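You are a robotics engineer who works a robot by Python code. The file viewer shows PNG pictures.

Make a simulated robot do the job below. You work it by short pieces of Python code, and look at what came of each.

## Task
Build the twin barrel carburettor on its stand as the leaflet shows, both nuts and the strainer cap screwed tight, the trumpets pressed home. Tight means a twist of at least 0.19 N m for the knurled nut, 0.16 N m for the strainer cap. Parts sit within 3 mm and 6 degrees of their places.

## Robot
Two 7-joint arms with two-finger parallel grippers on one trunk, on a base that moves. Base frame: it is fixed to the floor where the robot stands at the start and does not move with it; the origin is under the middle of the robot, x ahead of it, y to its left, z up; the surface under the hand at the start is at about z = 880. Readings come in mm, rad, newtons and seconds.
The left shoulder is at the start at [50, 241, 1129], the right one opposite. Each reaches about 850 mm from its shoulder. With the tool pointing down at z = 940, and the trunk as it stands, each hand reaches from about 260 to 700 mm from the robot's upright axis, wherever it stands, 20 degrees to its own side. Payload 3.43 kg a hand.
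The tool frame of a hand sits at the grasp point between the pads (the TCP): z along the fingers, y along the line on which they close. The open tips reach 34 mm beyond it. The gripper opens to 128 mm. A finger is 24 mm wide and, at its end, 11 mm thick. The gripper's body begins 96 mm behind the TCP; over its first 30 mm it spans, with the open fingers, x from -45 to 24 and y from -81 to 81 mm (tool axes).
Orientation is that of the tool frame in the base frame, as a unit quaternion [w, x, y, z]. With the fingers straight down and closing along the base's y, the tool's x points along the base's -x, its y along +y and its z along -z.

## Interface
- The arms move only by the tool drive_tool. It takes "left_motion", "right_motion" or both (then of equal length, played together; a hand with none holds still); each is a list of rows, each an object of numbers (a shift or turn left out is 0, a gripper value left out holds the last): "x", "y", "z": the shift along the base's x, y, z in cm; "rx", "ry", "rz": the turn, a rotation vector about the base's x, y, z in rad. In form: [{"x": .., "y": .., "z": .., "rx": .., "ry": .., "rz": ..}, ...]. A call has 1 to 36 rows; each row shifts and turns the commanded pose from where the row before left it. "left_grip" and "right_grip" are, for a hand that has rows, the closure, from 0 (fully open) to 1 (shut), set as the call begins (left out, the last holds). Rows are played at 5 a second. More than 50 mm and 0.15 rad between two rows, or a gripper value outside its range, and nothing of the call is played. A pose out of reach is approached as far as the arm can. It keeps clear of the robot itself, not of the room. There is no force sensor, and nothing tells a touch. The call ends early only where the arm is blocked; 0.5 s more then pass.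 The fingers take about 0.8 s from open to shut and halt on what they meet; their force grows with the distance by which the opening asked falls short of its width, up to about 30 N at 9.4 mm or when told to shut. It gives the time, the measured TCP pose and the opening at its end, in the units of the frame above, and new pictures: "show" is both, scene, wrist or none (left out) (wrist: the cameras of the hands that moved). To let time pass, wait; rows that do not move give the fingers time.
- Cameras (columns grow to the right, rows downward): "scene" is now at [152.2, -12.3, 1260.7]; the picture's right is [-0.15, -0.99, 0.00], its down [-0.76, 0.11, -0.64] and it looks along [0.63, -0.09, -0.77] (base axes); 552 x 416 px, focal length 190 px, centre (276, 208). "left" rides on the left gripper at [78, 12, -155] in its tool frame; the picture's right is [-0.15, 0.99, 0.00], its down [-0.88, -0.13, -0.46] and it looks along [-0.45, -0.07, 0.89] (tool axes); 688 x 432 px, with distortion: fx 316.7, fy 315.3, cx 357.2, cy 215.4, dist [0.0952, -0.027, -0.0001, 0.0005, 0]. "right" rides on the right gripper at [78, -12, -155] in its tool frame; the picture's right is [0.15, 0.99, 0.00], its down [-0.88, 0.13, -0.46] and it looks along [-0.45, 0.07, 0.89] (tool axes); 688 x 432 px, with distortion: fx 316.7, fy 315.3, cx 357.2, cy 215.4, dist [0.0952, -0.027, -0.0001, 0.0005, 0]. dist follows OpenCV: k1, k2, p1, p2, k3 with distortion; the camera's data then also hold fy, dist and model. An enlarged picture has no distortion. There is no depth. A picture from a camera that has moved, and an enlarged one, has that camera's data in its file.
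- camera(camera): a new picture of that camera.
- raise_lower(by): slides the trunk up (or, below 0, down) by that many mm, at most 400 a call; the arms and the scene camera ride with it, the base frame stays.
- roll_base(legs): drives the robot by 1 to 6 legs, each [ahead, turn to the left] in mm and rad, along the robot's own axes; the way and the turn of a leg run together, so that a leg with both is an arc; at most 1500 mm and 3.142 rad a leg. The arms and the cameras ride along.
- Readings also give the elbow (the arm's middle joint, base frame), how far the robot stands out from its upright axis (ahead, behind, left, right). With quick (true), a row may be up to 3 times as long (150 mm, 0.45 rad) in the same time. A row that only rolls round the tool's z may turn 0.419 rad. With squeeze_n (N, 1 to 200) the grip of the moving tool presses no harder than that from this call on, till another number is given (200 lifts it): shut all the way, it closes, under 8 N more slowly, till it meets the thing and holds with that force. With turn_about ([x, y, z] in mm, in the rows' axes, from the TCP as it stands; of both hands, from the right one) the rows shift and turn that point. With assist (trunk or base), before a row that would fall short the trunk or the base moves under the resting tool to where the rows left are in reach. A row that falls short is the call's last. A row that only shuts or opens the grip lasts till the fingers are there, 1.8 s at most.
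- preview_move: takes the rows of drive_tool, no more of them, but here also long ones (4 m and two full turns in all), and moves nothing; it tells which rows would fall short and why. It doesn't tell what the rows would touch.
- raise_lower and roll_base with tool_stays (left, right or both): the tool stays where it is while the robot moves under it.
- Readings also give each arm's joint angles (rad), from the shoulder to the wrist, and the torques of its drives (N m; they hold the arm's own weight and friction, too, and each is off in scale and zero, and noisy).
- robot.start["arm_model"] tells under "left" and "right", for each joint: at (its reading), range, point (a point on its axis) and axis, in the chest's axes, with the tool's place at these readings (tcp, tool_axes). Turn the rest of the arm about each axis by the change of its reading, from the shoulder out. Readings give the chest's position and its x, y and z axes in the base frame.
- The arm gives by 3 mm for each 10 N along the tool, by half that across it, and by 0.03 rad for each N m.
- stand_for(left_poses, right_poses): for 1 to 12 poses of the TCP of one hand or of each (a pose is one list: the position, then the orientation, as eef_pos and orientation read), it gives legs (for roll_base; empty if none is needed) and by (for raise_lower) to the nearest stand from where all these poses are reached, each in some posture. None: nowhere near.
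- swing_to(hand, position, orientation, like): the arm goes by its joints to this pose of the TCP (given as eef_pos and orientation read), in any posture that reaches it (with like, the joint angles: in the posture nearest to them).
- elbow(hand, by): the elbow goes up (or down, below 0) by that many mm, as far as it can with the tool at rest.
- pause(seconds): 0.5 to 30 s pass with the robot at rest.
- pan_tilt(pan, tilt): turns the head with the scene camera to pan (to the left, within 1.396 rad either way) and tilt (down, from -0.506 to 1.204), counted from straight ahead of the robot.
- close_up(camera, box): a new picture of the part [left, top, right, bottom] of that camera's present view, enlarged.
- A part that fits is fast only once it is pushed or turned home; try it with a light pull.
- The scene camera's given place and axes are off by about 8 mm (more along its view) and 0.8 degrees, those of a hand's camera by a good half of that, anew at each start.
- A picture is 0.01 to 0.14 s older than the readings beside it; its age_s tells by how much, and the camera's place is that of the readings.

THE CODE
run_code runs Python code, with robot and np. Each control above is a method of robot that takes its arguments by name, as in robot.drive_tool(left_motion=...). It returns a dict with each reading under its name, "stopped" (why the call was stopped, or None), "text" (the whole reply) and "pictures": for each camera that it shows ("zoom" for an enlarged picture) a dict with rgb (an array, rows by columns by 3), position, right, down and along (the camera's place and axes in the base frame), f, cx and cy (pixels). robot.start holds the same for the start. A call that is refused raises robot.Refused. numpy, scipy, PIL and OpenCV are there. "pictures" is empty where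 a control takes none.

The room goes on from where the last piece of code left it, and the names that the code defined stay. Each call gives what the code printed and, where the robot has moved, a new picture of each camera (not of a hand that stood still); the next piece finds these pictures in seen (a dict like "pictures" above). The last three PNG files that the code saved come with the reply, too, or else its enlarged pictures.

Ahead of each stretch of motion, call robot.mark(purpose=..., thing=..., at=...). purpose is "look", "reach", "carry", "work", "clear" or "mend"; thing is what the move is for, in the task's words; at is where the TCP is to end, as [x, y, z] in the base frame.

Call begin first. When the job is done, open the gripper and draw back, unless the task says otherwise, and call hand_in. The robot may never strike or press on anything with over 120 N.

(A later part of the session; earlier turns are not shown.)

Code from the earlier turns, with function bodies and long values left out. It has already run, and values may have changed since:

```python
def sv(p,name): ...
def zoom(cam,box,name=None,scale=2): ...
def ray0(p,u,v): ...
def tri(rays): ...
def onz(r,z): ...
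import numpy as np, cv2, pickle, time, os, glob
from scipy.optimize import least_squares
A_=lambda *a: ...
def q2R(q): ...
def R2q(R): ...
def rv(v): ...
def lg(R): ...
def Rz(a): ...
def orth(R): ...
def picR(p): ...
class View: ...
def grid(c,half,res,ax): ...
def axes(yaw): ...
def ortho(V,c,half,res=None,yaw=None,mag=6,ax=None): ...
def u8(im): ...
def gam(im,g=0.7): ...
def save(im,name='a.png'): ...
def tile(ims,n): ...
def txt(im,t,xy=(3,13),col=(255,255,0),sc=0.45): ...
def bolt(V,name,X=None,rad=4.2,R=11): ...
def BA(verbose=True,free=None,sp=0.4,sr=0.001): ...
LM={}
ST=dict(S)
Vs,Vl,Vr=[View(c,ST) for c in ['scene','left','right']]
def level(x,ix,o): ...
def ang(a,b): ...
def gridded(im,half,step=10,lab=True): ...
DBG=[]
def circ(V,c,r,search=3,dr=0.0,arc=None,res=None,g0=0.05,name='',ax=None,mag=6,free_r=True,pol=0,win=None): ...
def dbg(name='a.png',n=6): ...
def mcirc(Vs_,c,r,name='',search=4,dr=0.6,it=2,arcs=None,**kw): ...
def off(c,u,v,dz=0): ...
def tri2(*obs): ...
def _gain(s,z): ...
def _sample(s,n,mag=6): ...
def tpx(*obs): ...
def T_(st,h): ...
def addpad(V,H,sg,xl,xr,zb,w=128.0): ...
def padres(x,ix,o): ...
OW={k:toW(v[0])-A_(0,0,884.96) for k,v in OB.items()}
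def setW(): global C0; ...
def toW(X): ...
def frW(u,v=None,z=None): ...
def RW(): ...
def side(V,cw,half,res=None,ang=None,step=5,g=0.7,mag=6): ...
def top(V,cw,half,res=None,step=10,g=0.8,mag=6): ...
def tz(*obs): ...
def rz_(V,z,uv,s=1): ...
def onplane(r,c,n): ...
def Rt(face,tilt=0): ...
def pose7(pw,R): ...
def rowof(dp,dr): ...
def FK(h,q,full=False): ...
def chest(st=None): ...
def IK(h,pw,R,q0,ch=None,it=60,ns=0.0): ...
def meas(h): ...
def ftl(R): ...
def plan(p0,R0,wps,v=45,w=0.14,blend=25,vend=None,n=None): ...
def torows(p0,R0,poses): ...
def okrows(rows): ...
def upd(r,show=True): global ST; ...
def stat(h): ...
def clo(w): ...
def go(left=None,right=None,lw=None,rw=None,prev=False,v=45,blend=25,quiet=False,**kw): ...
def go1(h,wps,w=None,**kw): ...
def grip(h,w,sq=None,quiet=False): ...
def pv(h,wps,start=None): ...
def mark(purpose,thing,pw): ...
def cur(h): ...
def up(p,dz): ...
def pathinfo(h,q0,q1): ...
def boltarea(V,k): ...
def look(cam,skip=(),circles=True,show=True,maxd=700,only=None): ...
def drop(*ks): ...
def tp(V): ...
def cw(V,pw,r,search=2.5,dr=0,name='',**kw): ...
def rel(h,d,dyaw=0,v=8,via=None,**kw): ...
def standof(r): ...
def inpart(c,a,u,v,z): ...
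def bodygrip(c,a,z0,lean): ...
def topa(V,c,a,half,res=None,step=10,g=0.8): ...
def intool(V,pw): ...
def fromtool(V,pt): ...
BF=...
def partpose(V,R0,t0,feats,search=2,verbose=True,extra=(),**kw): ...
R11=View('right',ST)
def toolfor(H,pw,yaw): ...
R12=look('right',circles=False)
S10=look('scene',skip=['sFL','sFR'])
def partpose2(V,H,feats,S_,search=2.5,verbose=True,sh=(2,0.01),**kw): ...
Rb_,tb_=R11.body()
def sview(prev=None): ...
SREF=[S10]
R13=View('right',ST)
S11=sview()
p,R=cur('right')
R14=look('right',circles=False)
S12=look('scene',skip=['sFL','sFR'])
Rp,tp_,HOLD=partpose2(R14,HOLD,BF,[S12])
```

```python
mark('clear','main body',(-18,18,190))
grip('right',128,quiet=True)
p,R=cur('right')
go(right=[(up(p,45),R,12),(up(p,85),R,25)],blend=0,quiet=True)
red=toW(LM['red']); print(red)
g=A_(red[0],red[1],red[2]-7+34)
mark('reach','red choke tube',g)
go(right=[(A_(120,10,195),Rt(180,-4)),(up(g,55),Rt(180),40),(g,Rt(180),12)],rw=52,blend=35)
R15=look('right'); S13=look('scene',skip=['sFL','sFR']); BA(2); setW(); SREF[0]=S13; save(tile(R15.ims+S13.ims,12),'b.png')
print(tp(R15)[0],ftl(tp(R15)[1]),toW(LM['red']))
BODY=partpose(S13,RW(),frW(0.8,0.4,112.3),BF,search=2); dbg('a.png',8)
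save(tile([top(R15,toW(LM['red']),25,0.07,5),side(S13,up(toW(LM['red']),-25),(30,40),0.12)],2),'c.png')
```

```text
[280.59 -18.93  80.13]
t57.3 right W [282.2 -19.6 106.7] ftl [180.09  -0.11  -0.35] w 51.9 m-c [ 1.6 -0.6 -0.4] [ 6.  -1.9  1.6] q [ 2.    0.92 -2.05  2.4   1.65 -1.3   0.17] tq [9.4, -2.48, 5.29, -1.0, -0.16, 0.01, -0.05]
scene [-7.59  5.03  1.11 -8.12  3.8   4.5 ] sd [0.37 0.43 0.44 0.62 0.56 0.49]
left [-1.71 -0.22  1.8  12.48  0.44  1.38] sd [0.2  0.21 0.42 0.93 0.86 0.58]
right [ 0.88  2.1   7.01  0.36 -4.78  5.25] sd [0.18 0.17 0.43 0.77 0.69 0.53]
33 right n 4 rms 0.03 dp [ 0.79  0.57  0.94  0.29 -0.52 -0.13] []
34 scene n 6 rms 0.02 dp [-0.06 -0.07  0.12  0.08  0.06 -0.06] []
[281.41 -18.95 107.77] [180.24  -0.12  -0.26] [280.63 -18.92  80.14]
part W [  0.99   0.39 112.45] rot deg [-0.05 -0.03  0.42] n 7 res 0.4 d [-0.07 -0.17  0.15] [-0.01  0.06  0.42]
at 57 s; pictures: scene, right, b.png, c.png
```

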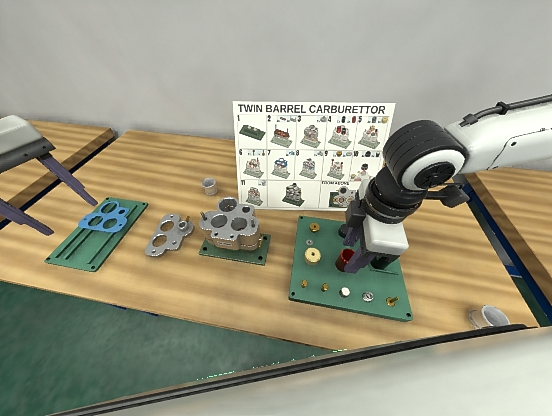

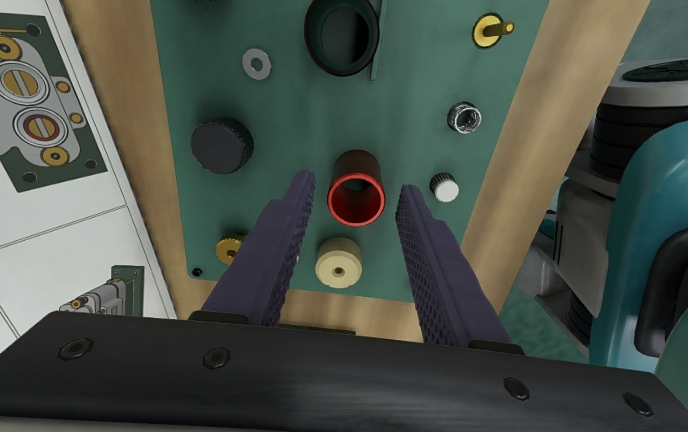

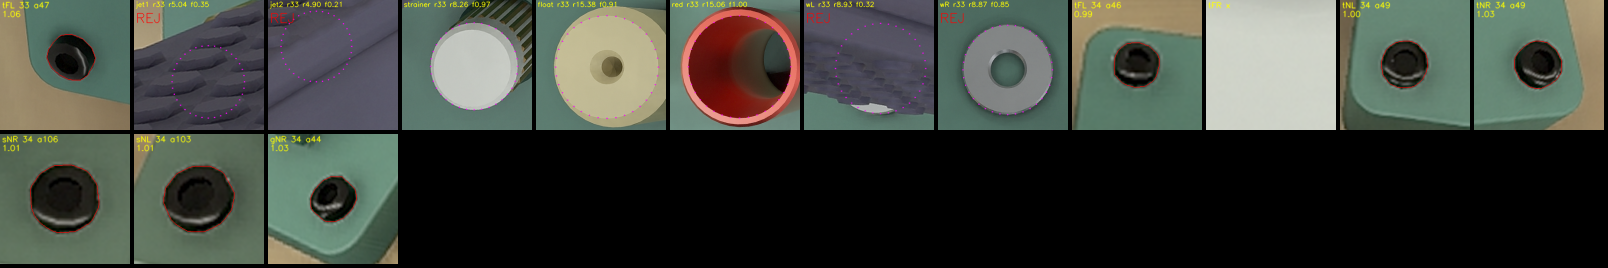

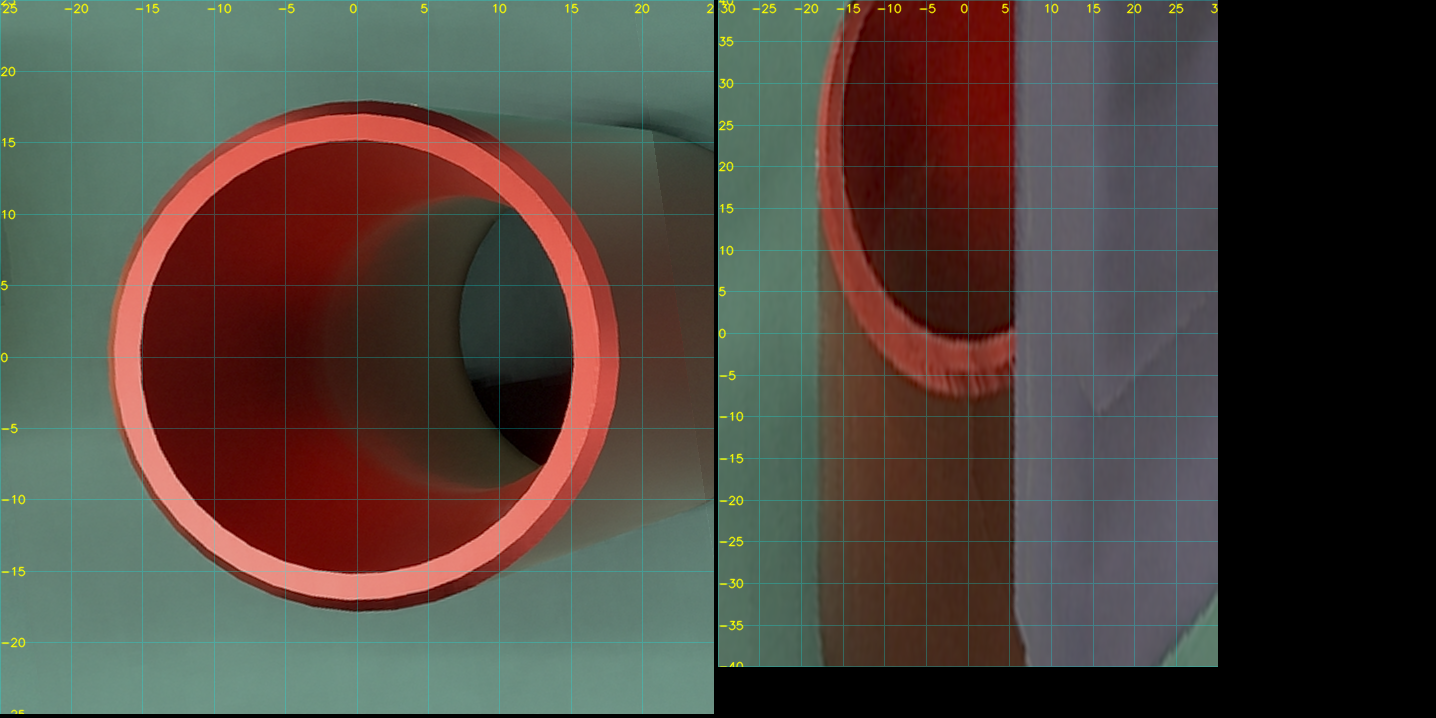

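```python
drop('red')
def bodyW(u,v,dz=0): return toW(BODY[1]+BODY[0]@A_(u,v,dz))
def hold(V,pw):
    R,t=V.body(); return (R.T@RW(), R.T@(frW(pw)-t))
def held(V,H,pt=(0,0,0)):
    R,t=V.body(); return toW(t+R@(H[1]+H[0]@A_(pt)))
HOLD=hold(R15,toW(LM['red'])); HOLD[1][1]=0
grip('right',0,sq=20)
p,R=cur('right'); tgt=bodyW(-24,0); print(tgt)
g2,R2_=toolfor(HOLD,up(tgt,54+6),0); print(g2,ftl(R2_))
mark('carry','red choke tube',up(g2,-52))
go(right=[(up(p,70),R,25),(A_(110,-45,212),R2_),(A_(5,-35,212),R2_,35),(up(g2,10),R2_,20),(g2,R2_,8)],blend=25)
R16=look('right',circles=False); S14=sview(); save(tile(R16.ims,12),'b.png')
def bodyref(V,ks,search=2):
    """use the seated body's holes as landmarks for this view"""
    for k in ks:
        f=BF[k]; X=BODY[1]+BODY[0]@A_(f[0],f[1],0)
        if not V.vis(X,8): continue
        c,rr,fr,rms=circ(V,X,f[2],search,name=k)
        if fr>0.6 and abs(rr-f[2])<0.15+0.01*f[2]: V.obs['B'+k]=(V.norm(c),0.1 if V.cam!='scene' else 0.15); LM.setdefault('B'+k,X.copy())
        else: txt(DBG[-1],'REJ',(3,45),(255,0,0),0.9)
bodyref(S13,BF); DBG.clear(); bodyref(S14,['bR','hR','pu','jL','jR']); bodyref(R16,['bR','hR','pu','jL','jR','ch']); BA(2); setW()
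print(tp(R16)[0],ftl(tp(R16)[1]),cur('right')[0]); print('pred top',held(R16,HOLD),'pred bottom',held(R16,HOLD,(0,0,-53)))
cw(R16,held(R16,HOLD),15.14,name='top')
b=held(R16,HOLD,(0,0,-53)); cw(R16,b,18,arc=(-60,60),name='bot',free_r=False); cw(S14,b,18,arc=(-130,20),name='bot',free_r=False)
dbg('a.png'); zoom('scene',[188,170,280,239],'c.png')
```

```text
t58.7 right W [282.1 -19.4 106.8] ftl [180.1   -0.11  -0.35] w 34.3 m-c [ 1.5 -0.6 -0.4] [ 6.  -1.9  1.6] q [ 2.    0.92 -2.05  2.4   1.65 -1.3   0.17] tq [9.11, -2.28, 5.2, -1.15, -0.05, -0.03, -0.06]
[-23.01   0.22 112.44]
[-22.24   0.1  200.07] [180.24  -0.12  -0.26]
t62.1 right W [-21.9  -0.2 200.5] ftl [180.1   -0.11  -0.35] w 34.3 m-c [ 0.3 -0.3  0.5] [ 1.5  0.2 -2.5] q [ 1.99 -0.08 -1.8   1.34  2.04 -1.43  0.09] tq [13.7, 2.56, 6.16, -2.84, -0.16, 0.03, 0.01]
scene [-7.53  5.03  1.14 -8.15  3.75  4.5 ] sd [0.36 0.43 0.44 0.61 0.56 0.49]
left [-1.72 -0.23  1.8  12.53  0.48  1.41] sd [0.2  0.21 0.42 0.92 0.85 0.58]
right [ 0.86  2.1   7.02  0.39 -4.78  5.22] sd [0.17 0.17 0.43 0.72 0.68 0.52]
35 right n 6 rms 0.01 dp [ 0.16  0.53  0.15  0.04 -0.11  0.13] []
36 scene n 4 rms 0.02 dp [ 0.   -0.    0.05 -0.01 -0.04 -0.01] []
[-22.55  -0.26 200.69] [180.2   -0.12  -0.3 ] [-22.29   0.1  200.09]
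pred top [-23.32  -0.12 173.06] pred bottom [-23.33  -0.08 120.06]
top right [-23.21  -0.13 173.06] r 15.14 f 0.97 rms 0.03
bot right [-23.2   -0.11 120.06] r 18.00 f 0.95 rms 0.04
bot scene [-23.25  -0.07 120.06] r 18.00 f 0.93 rms 0.07
at 62 s; pictures: scene, right, b.png, a.png, c.png
```

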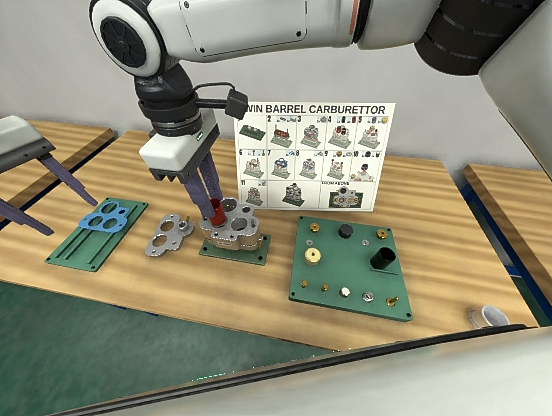

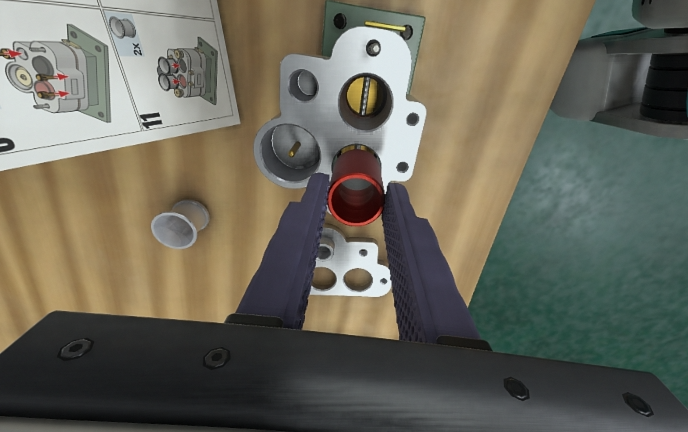

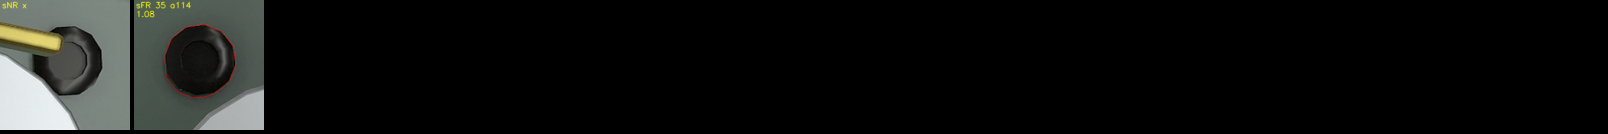

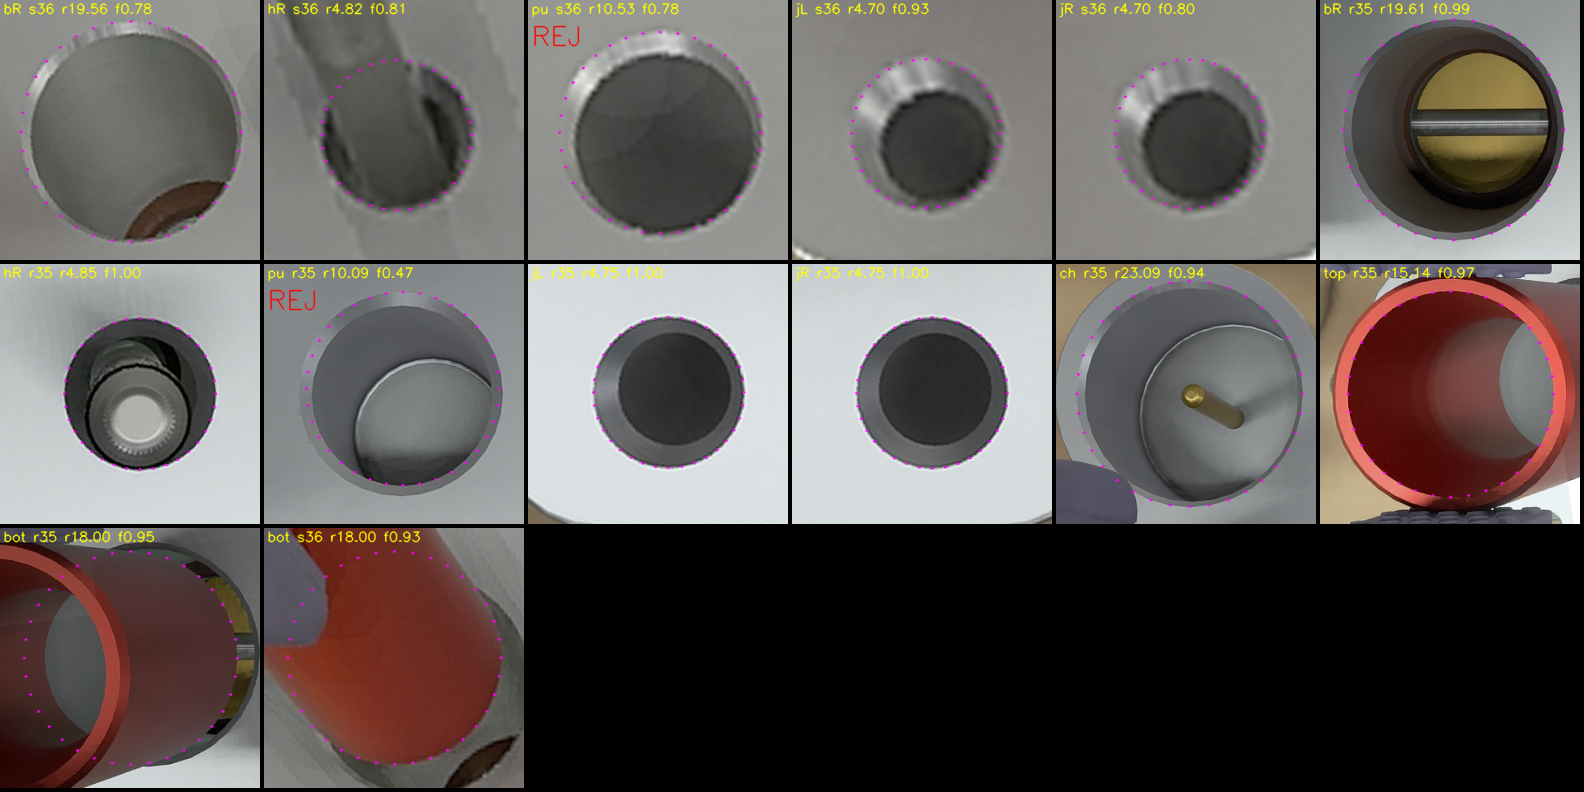

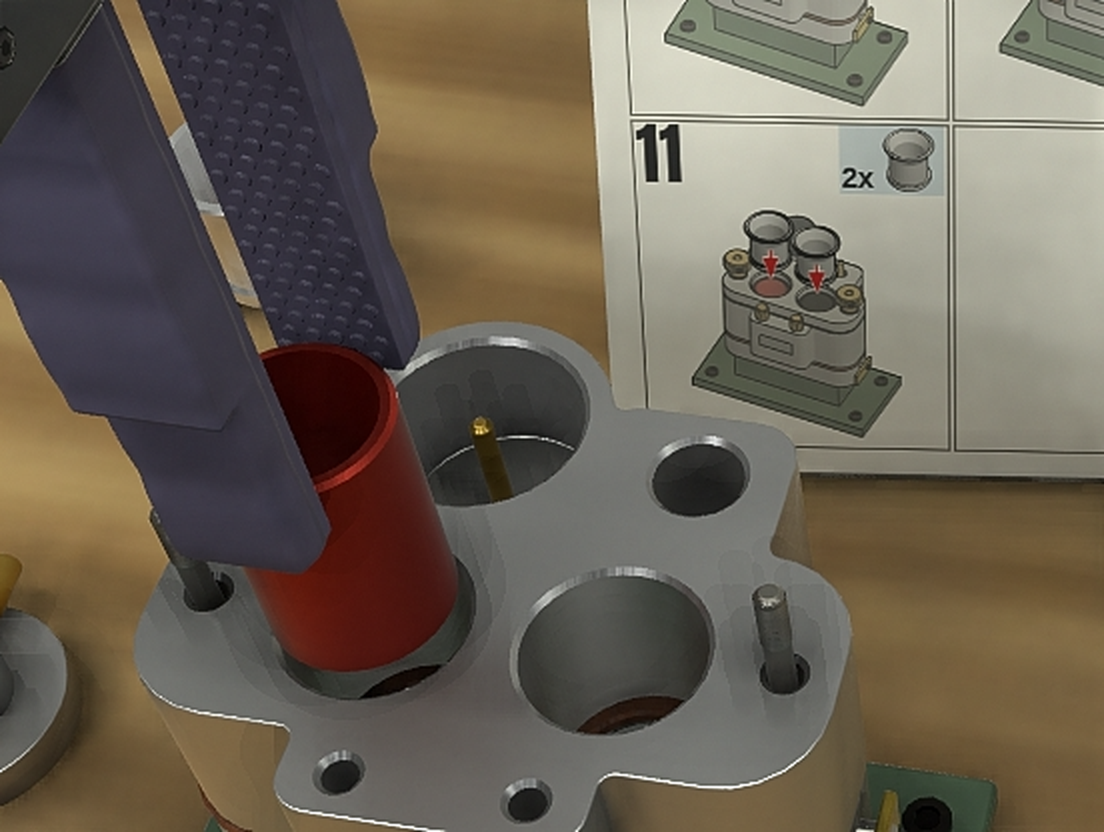

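```python
BF['pu']=(29,44,10.6)
p,R=cur('right'); d=A_(0.15,0.25,0)
go(right=[(up(p+d,-3),R,4),(up(p+d,-14),R,5),(up(p+d,-44),R,10),(up(p+d,-52.8),R,5)],blend=0)
R17=look('right',circles=False); S15=sview(); bodyref(R17,['bR','hR','pu','jR']); bodyref(S15,['bR','hR','pu','jR']); BA(2); setW()
print(tp(R17)[0]); X,_=mcirc([R17,S15],frW(held(R17,HOLD)),15.14,'top',search=2,dr=0,it=1); print(held(R17,HOLD)); dbg('a.png')
```

```text
t64.1 right W [-21.8   0.2 147.8] ftl [180.1   -0.11  -0.35] w 34.3 m-c [ 0.3 -0.1  0.6] [ 1.5  0.2 -2.5] q [ 1.9  -0.08 -1.86  1.38  1.96 -1.35  0.12] tq [13.28, 1.51, 6.04, -2.27, -0.2, 0.02, -0.01]
scene [-7.49  5.05  1.15 -8.18  3.71  4.48] sd [0.35 0.43 0.43 0.61 0.55 0.49]
left [-1.73 -0.25  1.8  12.58  0.55  1.42] sd [0.2  0.21 0.42 0.92 0.85 0.58]
right [ 0.82  2.1   7.01  0.55 -4.77  5.19] sd [0.17 0.17 0.43 0.69 0.68 0.52]
37 right n 5 rms 0.03 dp [ 0.34 -0.01  0.32 -0.39 -0.21 -0.04] []
38 scene n 4 rms 0.01 dp [-0.02 -0.04 -0.01 -0.04  0.02 -0.  ] []
[-21.95   0.59 148.2 ]
top [ 484.09   84.58 1002.99] W [-20.35   0.87 123.47] r 14.90 [15.15, 15.05] miss [0.9 0.9] f [0.97, 0.37]
[-22.74   0.67 120.57]
at 64 s; pictures: scene, right, a.png
```

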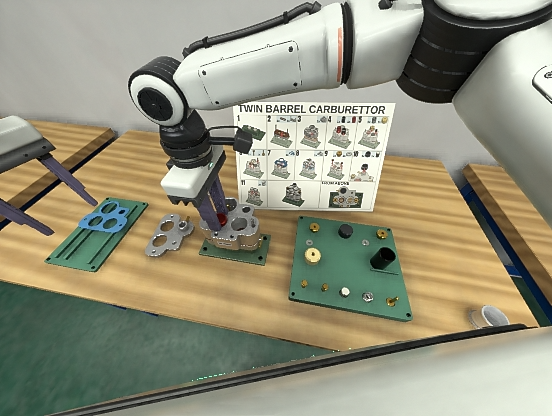

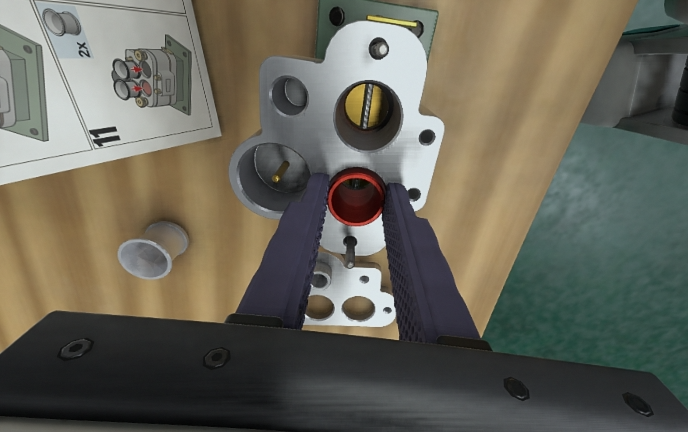

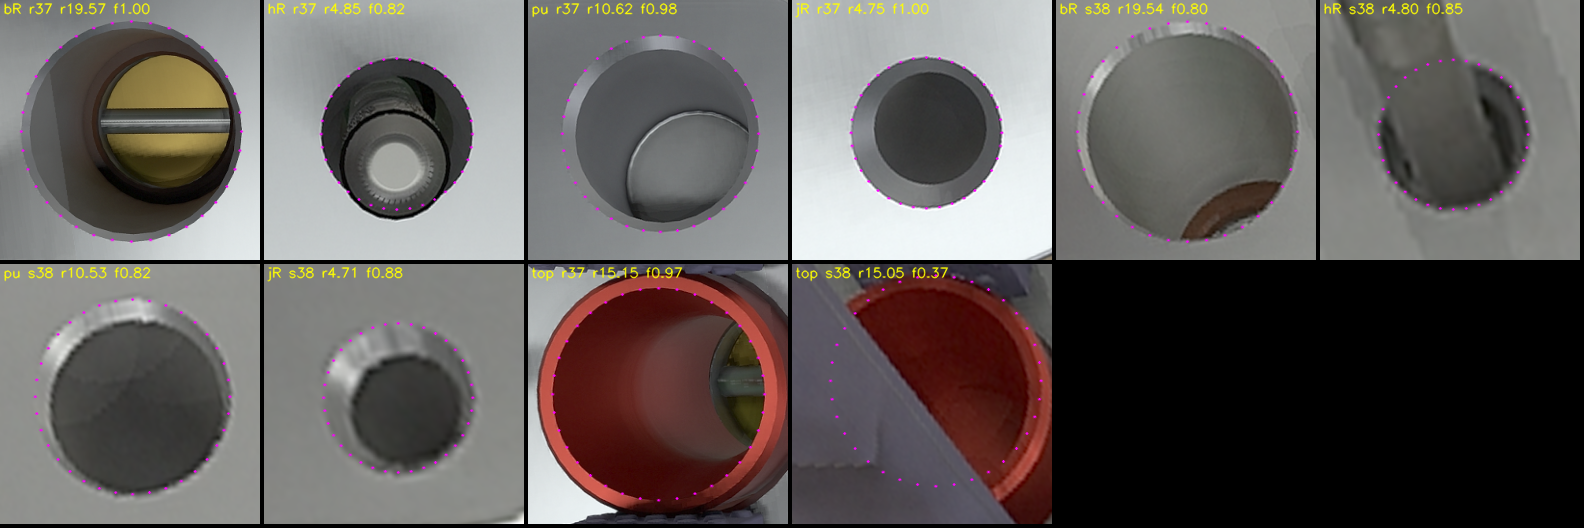

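```python
DBG.clear()
blk=cw(Vr,(365.6,-0.2,80.1),15.14,1.5,name='black'); 
mark('clear','red choke tube',(-22,0,190))
grip('right',50,quiet=True)
p,R=cur('right'); g=A_(blk[0],blk[1],80.1-7+34)
go(right=[(up(p,20),R,12),(up(p,42),R,22)],blend=0,quiet=True)
mark('reach','black choke tube',g)
go(right=[(A_(150,0,190),Rt(180)),(up(g,55),Rt(180),42),(g+A_(-0.6,0,-0.4),Rt(180),12)],rw=52,blend=35)
R18=look('right'); S16=look('scene',skip=['sFL','sFR']); bodyref(S16,['bR','hR','pu','jR','jL','ch']); BA(2); setW(); SREF[0]=S16; save(tile(R18.ims+S16.ims,12),'b.png')
print(tp(R18)[0],ftl(tp(R18)[1])); blk=toW(mcirc([R18,Vr],frW(blk),15.14,'black',search=1.5,dr=0,it=1)[0]); cw(S16,(-23,0.2,120.3),15.14,1.5,name='red'); dbg('a.png')
```

```text
black right [365.6    0.03  80.1 ] r 15.19 f 0.96 rms 0.04
t69.2 right W [364.9  -0.6 107.1] ftl [180.09  -0.32  -0.05] w 52.6 m-c [-0.1 -0.6  0.4] [ 0.9 -5.6  1.6] q [ 2.07  1.29 -2.13  2.43  1.6  -1.43 -0.14] tq [7.31, -3.58, 5.2, -0.21, -0.12, -0.1, -0.06]
scene [-7.51  5.04  1.18 -8.2   3.7   4.5 ] sd [0.35 0.42 0.43 0.59 0.54 0.48]
left [-1.73 -0.24  1.81 12.57  0.55  1.42] sd [0.2  0.21 0.42 0.92 0.84 0.58]
right [ 0.82  2.1   7.02  0.58 -4.78  5.2 ] sd [0.17 0.17 0.43 0.67 0.68 0.5 ]
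39 right n 2 rms 0.01 dp [-0.12 -0.35 -0.04 -0.07  0.04 -0.13] []
40 scene n 12 rms 0.02 dp [ 0.08 -0.04 -0.02  0.11  0.13 -0.03] []
[365.26  -0.62 107.02] [180.36  -0.29   0.06]
black [ 358.9  -280.44  959.8 ] W [365.55   0.03  80.27] r 15.16 [15.15, 15.18] miss [0.03 0.03] f [1.0, 0.96]
red scene [-22.71   0.29 120.3 ] r 15.09 f 1.00 rms 0.06
at 69 s; pictures: scene, right, b.png, a.png
```

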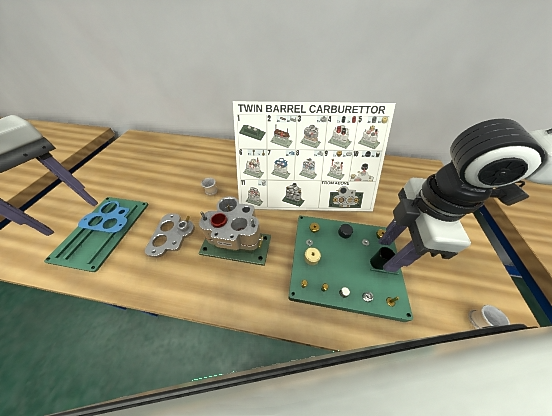

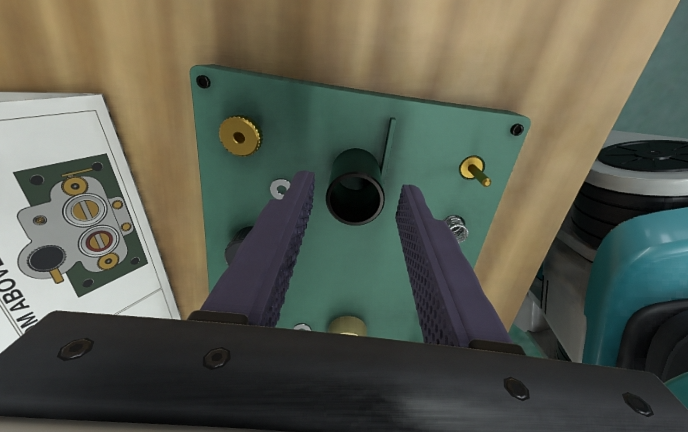

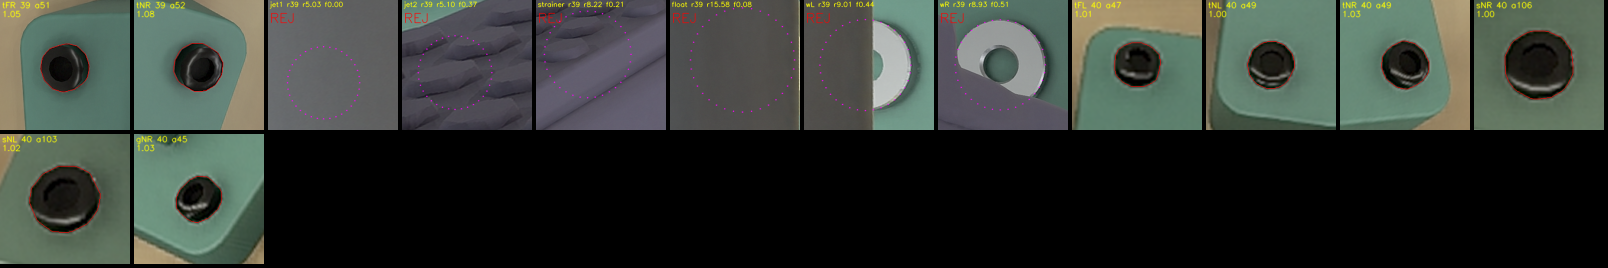

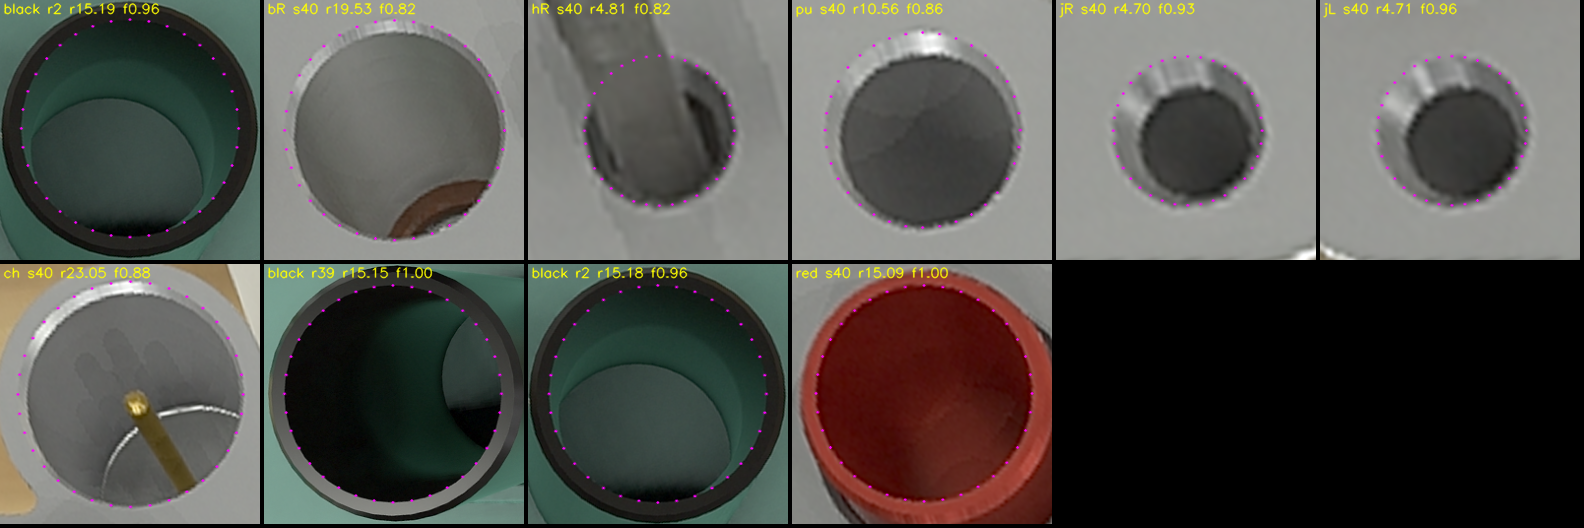

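```python
HOLD=hold(R18,blk); HOLD[1][1]=0
rel('right',(0,0.6,0),w=38,quiet=True)
grip('right',0,sq=20)
p,R=cur('right'); tgt=toW(LM['BbR']); print(tgt)
g2,R2_=toolfor(HOLD,up(tgt,54+6),0); print(g2,ftl(R2_))
mark('carry','black choke tube',up(g2,-52))
go(right=[(up(p,70),R,25),(A_(140,-35,212),R2_),(A_(48,-42,212),R2_,35),(A_(g2[0],-20,212),R2_,25),(up(g2,10),R2_,16),(g2,R2_,8)],blend=25)
R19=look('right',circles=False); S17=sview()
bodyref(S17,['hR','jL','jR']); bodyref(R19,['hR','pu','jL','jR']); BA(2); setW()
print(tp(R19)[0],ftl(tp(R19)[1]),cur('right')[0]); print('pred top',held(R19,HOLD),'pred bottom',held(R19,HOLD,(0,0,-53)),'target',toW(LM['BbR']))
cw(R19,held(R19,HOLD),15.14,name='top')
b=held(R19,HOLD,(0,0,-53)); cw(R19,b,18,arc=(-60,60),name='bot',free_r=False); cw(S17,b,18,arc=(-130,20),name='bot',free_r=False)
dbg('a.png')
```

```text
t71.4 right W [365.1   0.2 107.7] ftl [180.09  -0.23  -0.12] w 35.0 m-c [ 0.1 -0.4  1. ] [ 2.1 -4.   1.6] q [ 2.07  1.29 -2.13  2.43  1.6  -1.43 -0.15] tq [7.85, -3.57, 5.49, -0.63, -0.04, -0.11, -0.08]
[ 25.     0.63 112.36]
[ 24.71   0.65 199.12] [180.36  -0.29   0.06]
t75.1 right W [ 25.7  -1.2 200.3] ftl [180.25   0.09  -0.07] w 35.0 m-c [ 1.  -1.9  1.1] [ 2.1  6.7 -1.8] q [ 2.04  0.07 -1.83  1.55  2.05 -1.38  0.12] tq [13.33, 2.29, 6.22, -3.15, -0.17, 0.05, -0.02]
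scene [-7.46  5.09  1.17 -8.16  3.64  4.47] sd [0.34 0.42 0.43 0.59 0.53 0.47]
left [-1.73 -0.26  1.81 12.6   0.6   1.41] sd [0.2  0.21 0.42 0.92 0.84 0.57]
right [ 0.81  2.11  7.03  0.58 -4.84  5.19] sd [0.16 0.17 0.43 0.65 0.67 0.5 ]
41 right n 5 rms 0.06 dp [ 0.8   0.1  -0.01 -0.17 -0.21 -0.38] []
42 scene n 3 rms 0.02 dp [-0.03 -0.02  0.01 -0.05  0.01  0.03] []
[ 25.3   -0.43 200.24] [180.4   -0.06  -0.16] [ 24.68   0.69 199.11]
pred top [ 25.48  -0.36 173.49] pred bottom [ 25.27  -0.16 120.49] target [ 25.01   0.63 112.34]
top right [ 25.46  -0.37 173.49] r 15.16 f 0.96 rms 0.04
bot right [ 25.26  -0.25 120.49] r 18.00 f 0.92 rms 0.04
bot scene [ 25.28  -0.15 120.49] r 18.00 f 0.89 rms 0.08
at 75 s; pictures: scene, right, a.png
```

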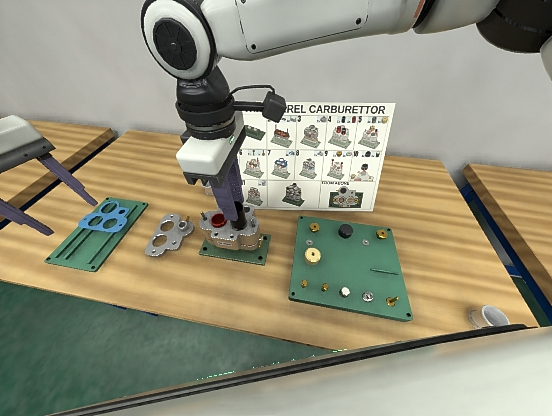

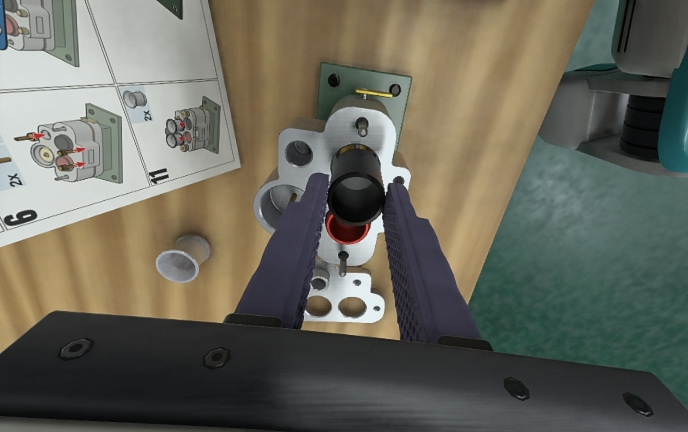

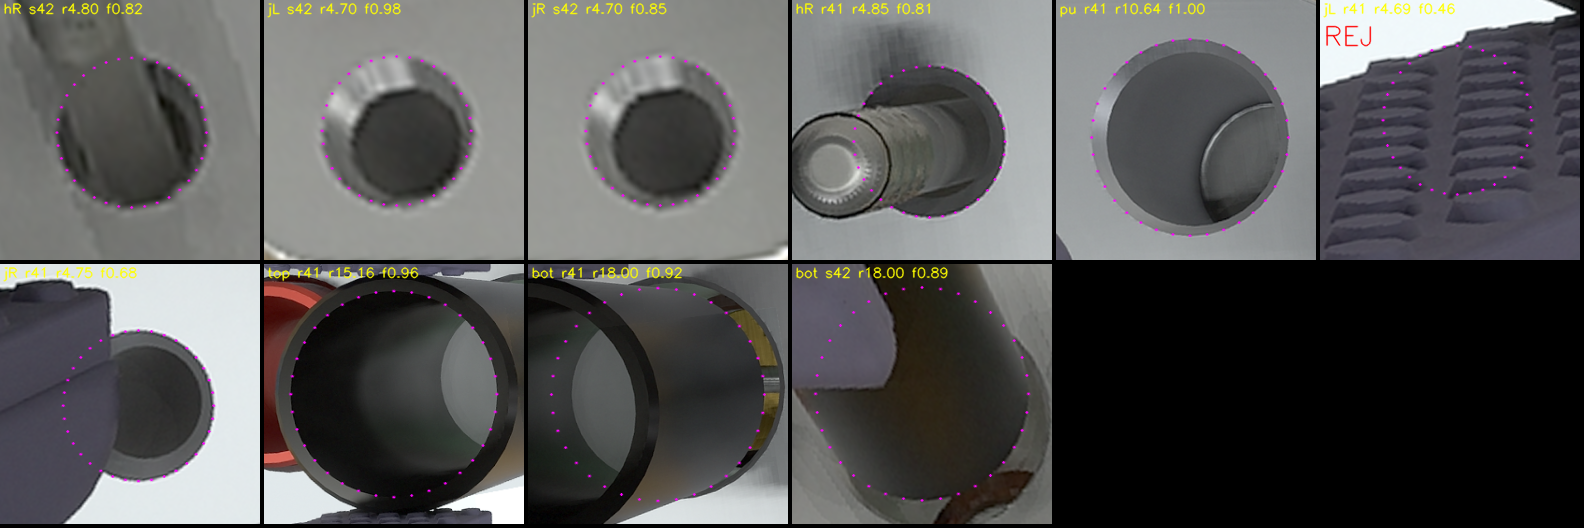

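```python
DBG.clear()
p,R=cur('right'); d=A_(-0.3,0.7,0)
go(right=[(up(p+d,-3),R,4),(up(p+d,-14),R,5),(up(p+d,-44),R,10),(up(p+d,-52.9),R,5)],blend=0)
R20=look('right',circles=False); S18=sview(); bodyref(R20,['hR','pu']); bodyref(S18,['hR','jL','ch']); BA(2); setW()
print(tp(R20)[0],held(R20,HOLD)); cw(R20,held(R20,HOLD),15.14,name='top'); dbg('a.png')
ch=toW(LM['Bch']); pu=toW(LM['Bpu']); print(ch,pu)
save(tile([side(S13,up(ch,-15),(25,25),0.1),top(R16,up(ch,-32),25,0.1,5),top(R17,up(ch,-32),25,0.1,5),top(R16,up(pu,-26),12,0.048,5),top(R17,up(pu,-26),12,0.048,5),top(R19,up(pu,-26),12,0.048,5)],3),'b.png')
fl=toW(LM['float']); sp=OW['spring']+A_(0.4,0,0.3); pl=OW['plunger']+A_(0.4,0,0.3)
save(tile([side(Vs,up(fl,-13),(25,35),0.1),side(Vl,up(sp,-13),(15,35),0.1),side(R15,up(sp,-13),(15,35),0.1),top(Vr,up(sp,-13),12,0.048,5),top(R15,sp,12,0.048,5),top(R15,up(pl,-32),12,0.048,5)],3),'c.png')
```

```text
t77.2 right W [ 25.8  -0.1 146.8] ftl [180.25   0.09  -0.07] w 35.0 m-c [ 1.4 -1.4  0.5] [ 2.1  6.7 -1.8] q [ 1.97  0.06 -1.9   1.58  1.98 -1.28  0.15] tq [13.16, 1.87, 6.06, -2.58, -0.18, 0.05, -0.04]
scene [-7.38  5.16  1.16 -8.15  3.54  4.45] sd [0.33 0.41 0.43 0.59 0.53 0.47]
left [-1.74 -0.28  1.8  12.69  0.7   1.42] sd [0.2  0.21 0.42 0.92 0.84 0.57]
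right [ 0.78  2.1   7.04  0.64 -4.84  5.16] sd [0.16 0.17 0.43 0.64 0.67 0.5 ]
43 right n 4 rms 0.09 dp [ 1.06  0.47  0.38 -0.44 -0.62 -0.07] []
44 scene n 2 rms 0.01 dp [-0.04  0.02  0.03  0.04  0.02  0.02] []
[ 24.97   0.85 147.15] [ 25.15   0.9  120.39]
top right [ 25.11   0.89 120.39] r 15.17 f 0.96 rms 0.04
[-19.34  51.34 112.23] [ 29.74  44.64 112.38]
at 77 s; pictures: scene, right, a.png, b.png, c.png
```

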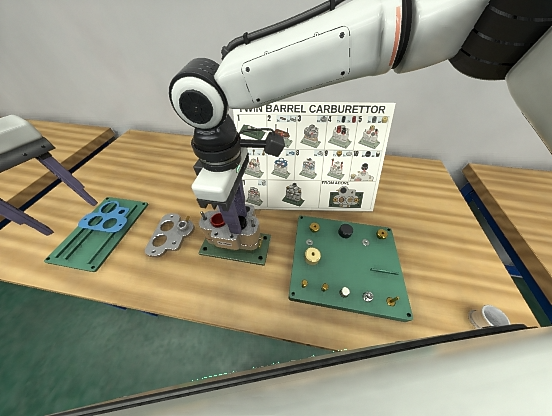

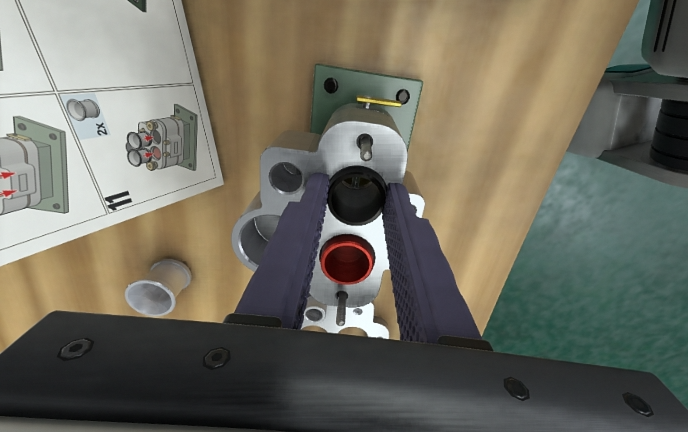

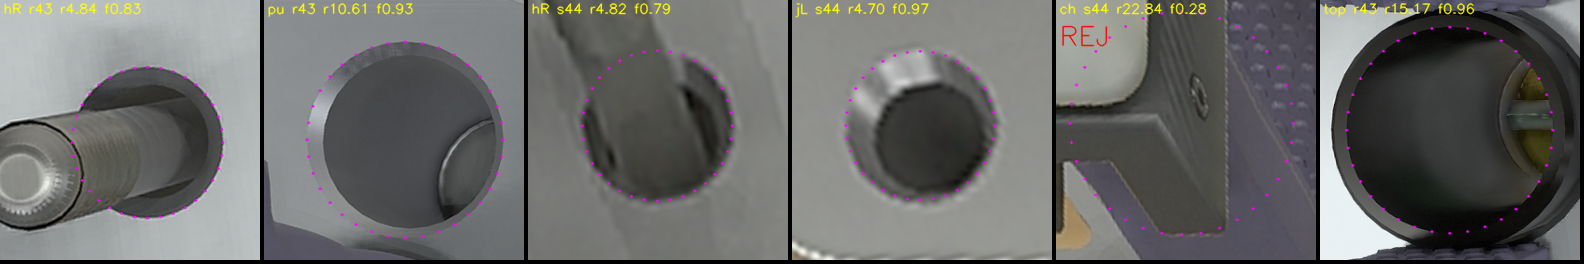

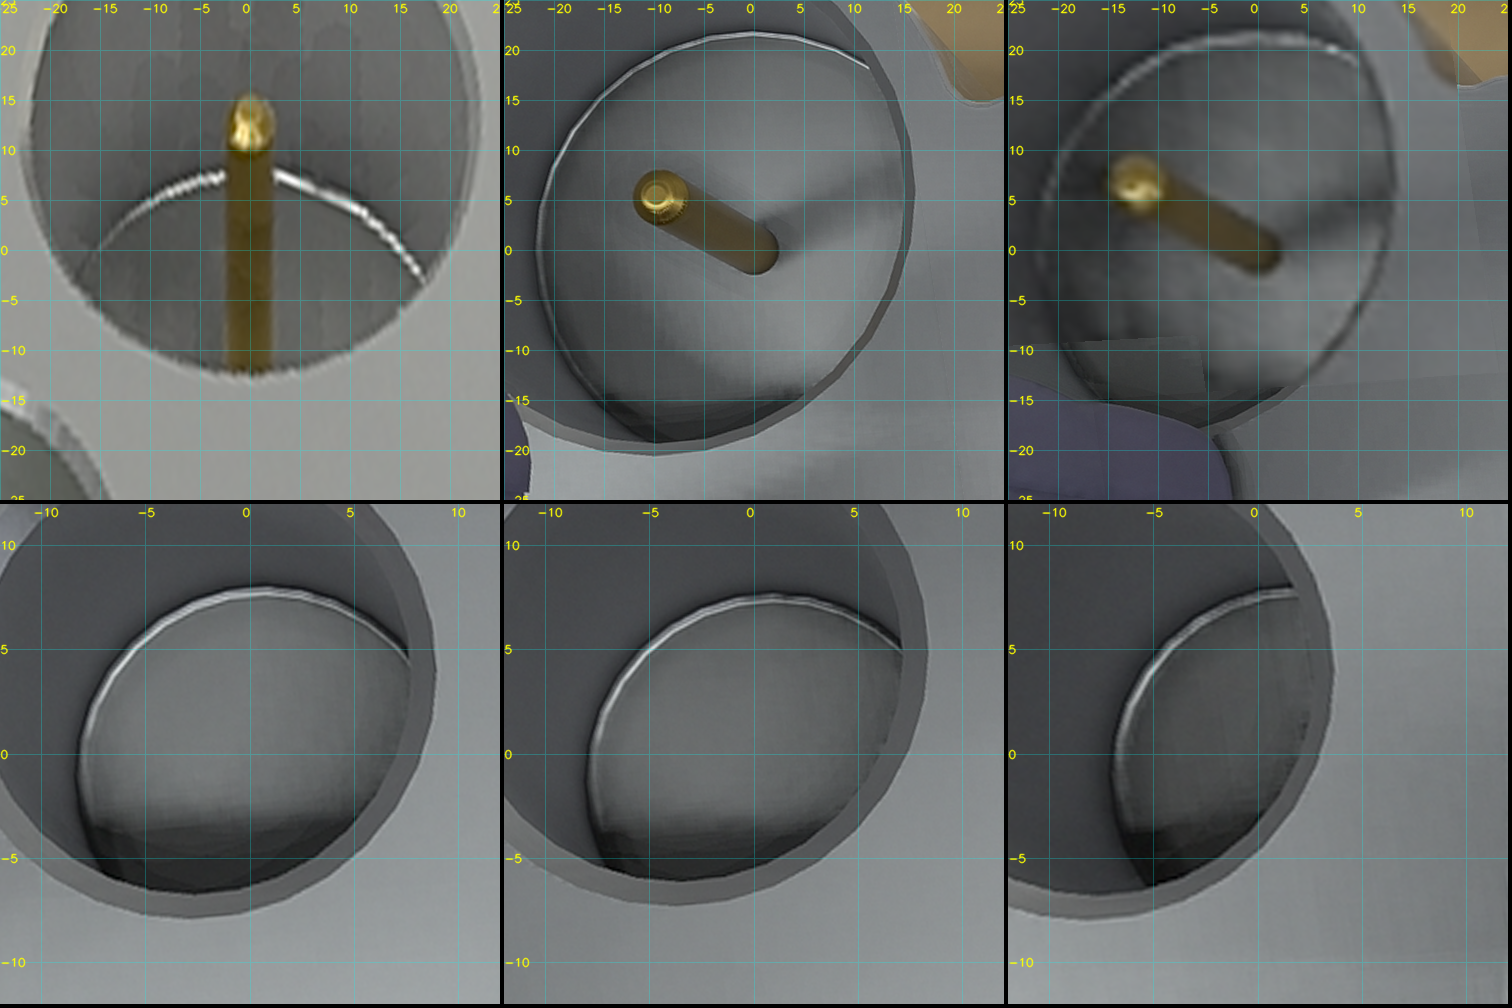

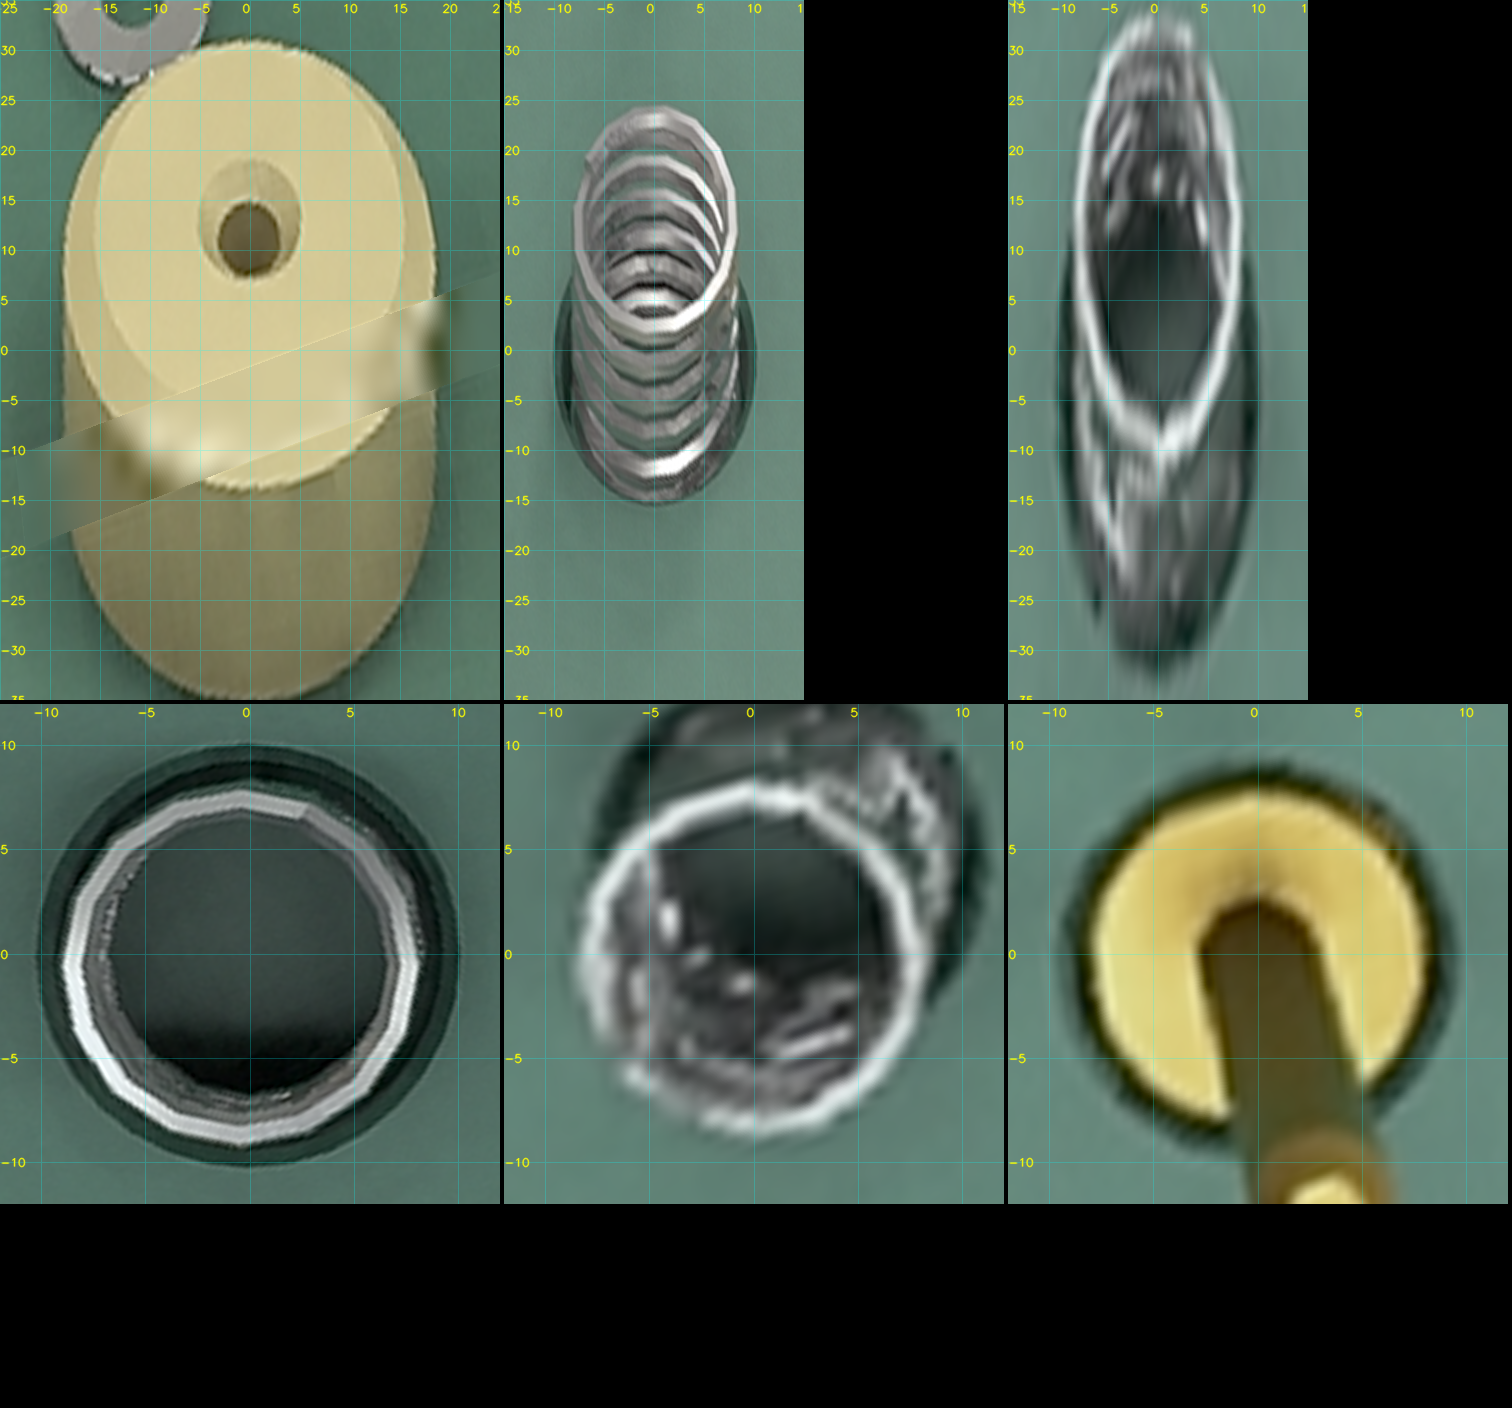

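```python
mark('clear','black choke tube',(25,0,190))
grip('right',50,quiet=True)
p,R=cur('right'); fl=toW(LM['float']); g=A_(fl[0],fl[1],fl[2]-8.3+34); print(fl)
go(right=[(up(p,20),R,12),(up(p,42),R,22)],blend=0,quiet=True)
mark('reach','float',g)
go(right=[(A_(120,-5,185),Rt(160)),(up(g,55),Rt(135),35),(g,Rt(135),12)],rw=54,blend=35)
R21=look('right'); S19=look('scene',skip=['sFL','sFR']); bodyref(S19,['hR','pu','jR','jL','ch']); BA(2); setW(); SREF[0]=S19; save(tile(R21.ims+S19.ims,12),'b.png')
print(tp(R21)[0],ftl(tp(R21)[1]),toW(LM['float'])); cw(S19,(25,0.6,120.3),15.14,1.5,name='black'); dbg('a.png')
```

```text
[204.79 -15.12  52.13]
t82.1 right W [205.7 -16.1  77.7] ftl [135.26   0.22  -0.05] w 54.3 m-c [ 0.9 -0.9 -0.2] [3.4 2.1 4.6] q [ 2.07  0.51 -2.22  2.22  1.71 -1.01  1.07] tq [11.07, -1.08, 5.09, -0.73, -0.11, -0.02, -0.05]
scene [-7.36  5.19  1.15 -8.15  3.53  4.45] sd [0.32 0.41 0.42 0.58 0.52 0.46]
left [-1.75 -0.28  1.78 12.74  0.73  1.43] sd [0.2  0.21 0.42 0.92 0.84 0.57]
right [ 0.83  2.06  7.04  0.4  -4.63  5.15] sd [0.15 0.16 0.43 0.61 0.64 0.48]
45 right n 6 rms 0.05 dp [ 0.1   0.15  0.33  0.74 -0.57  0.59] []
46 scene n 10 rms 0.02 dp [ 0.04 -0.06  0.05  0.14  0.07 -0.03] []
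[205.55 -16.    78.06] [135.34   0.06  -0.21] [204.79 -15.13  52.19]
black scene [ 25.19   0.72 120.3 ] r 15.15 f 0.88 rms 0.07
at 82 s; pictures: scene, right, b.png, a.png
```

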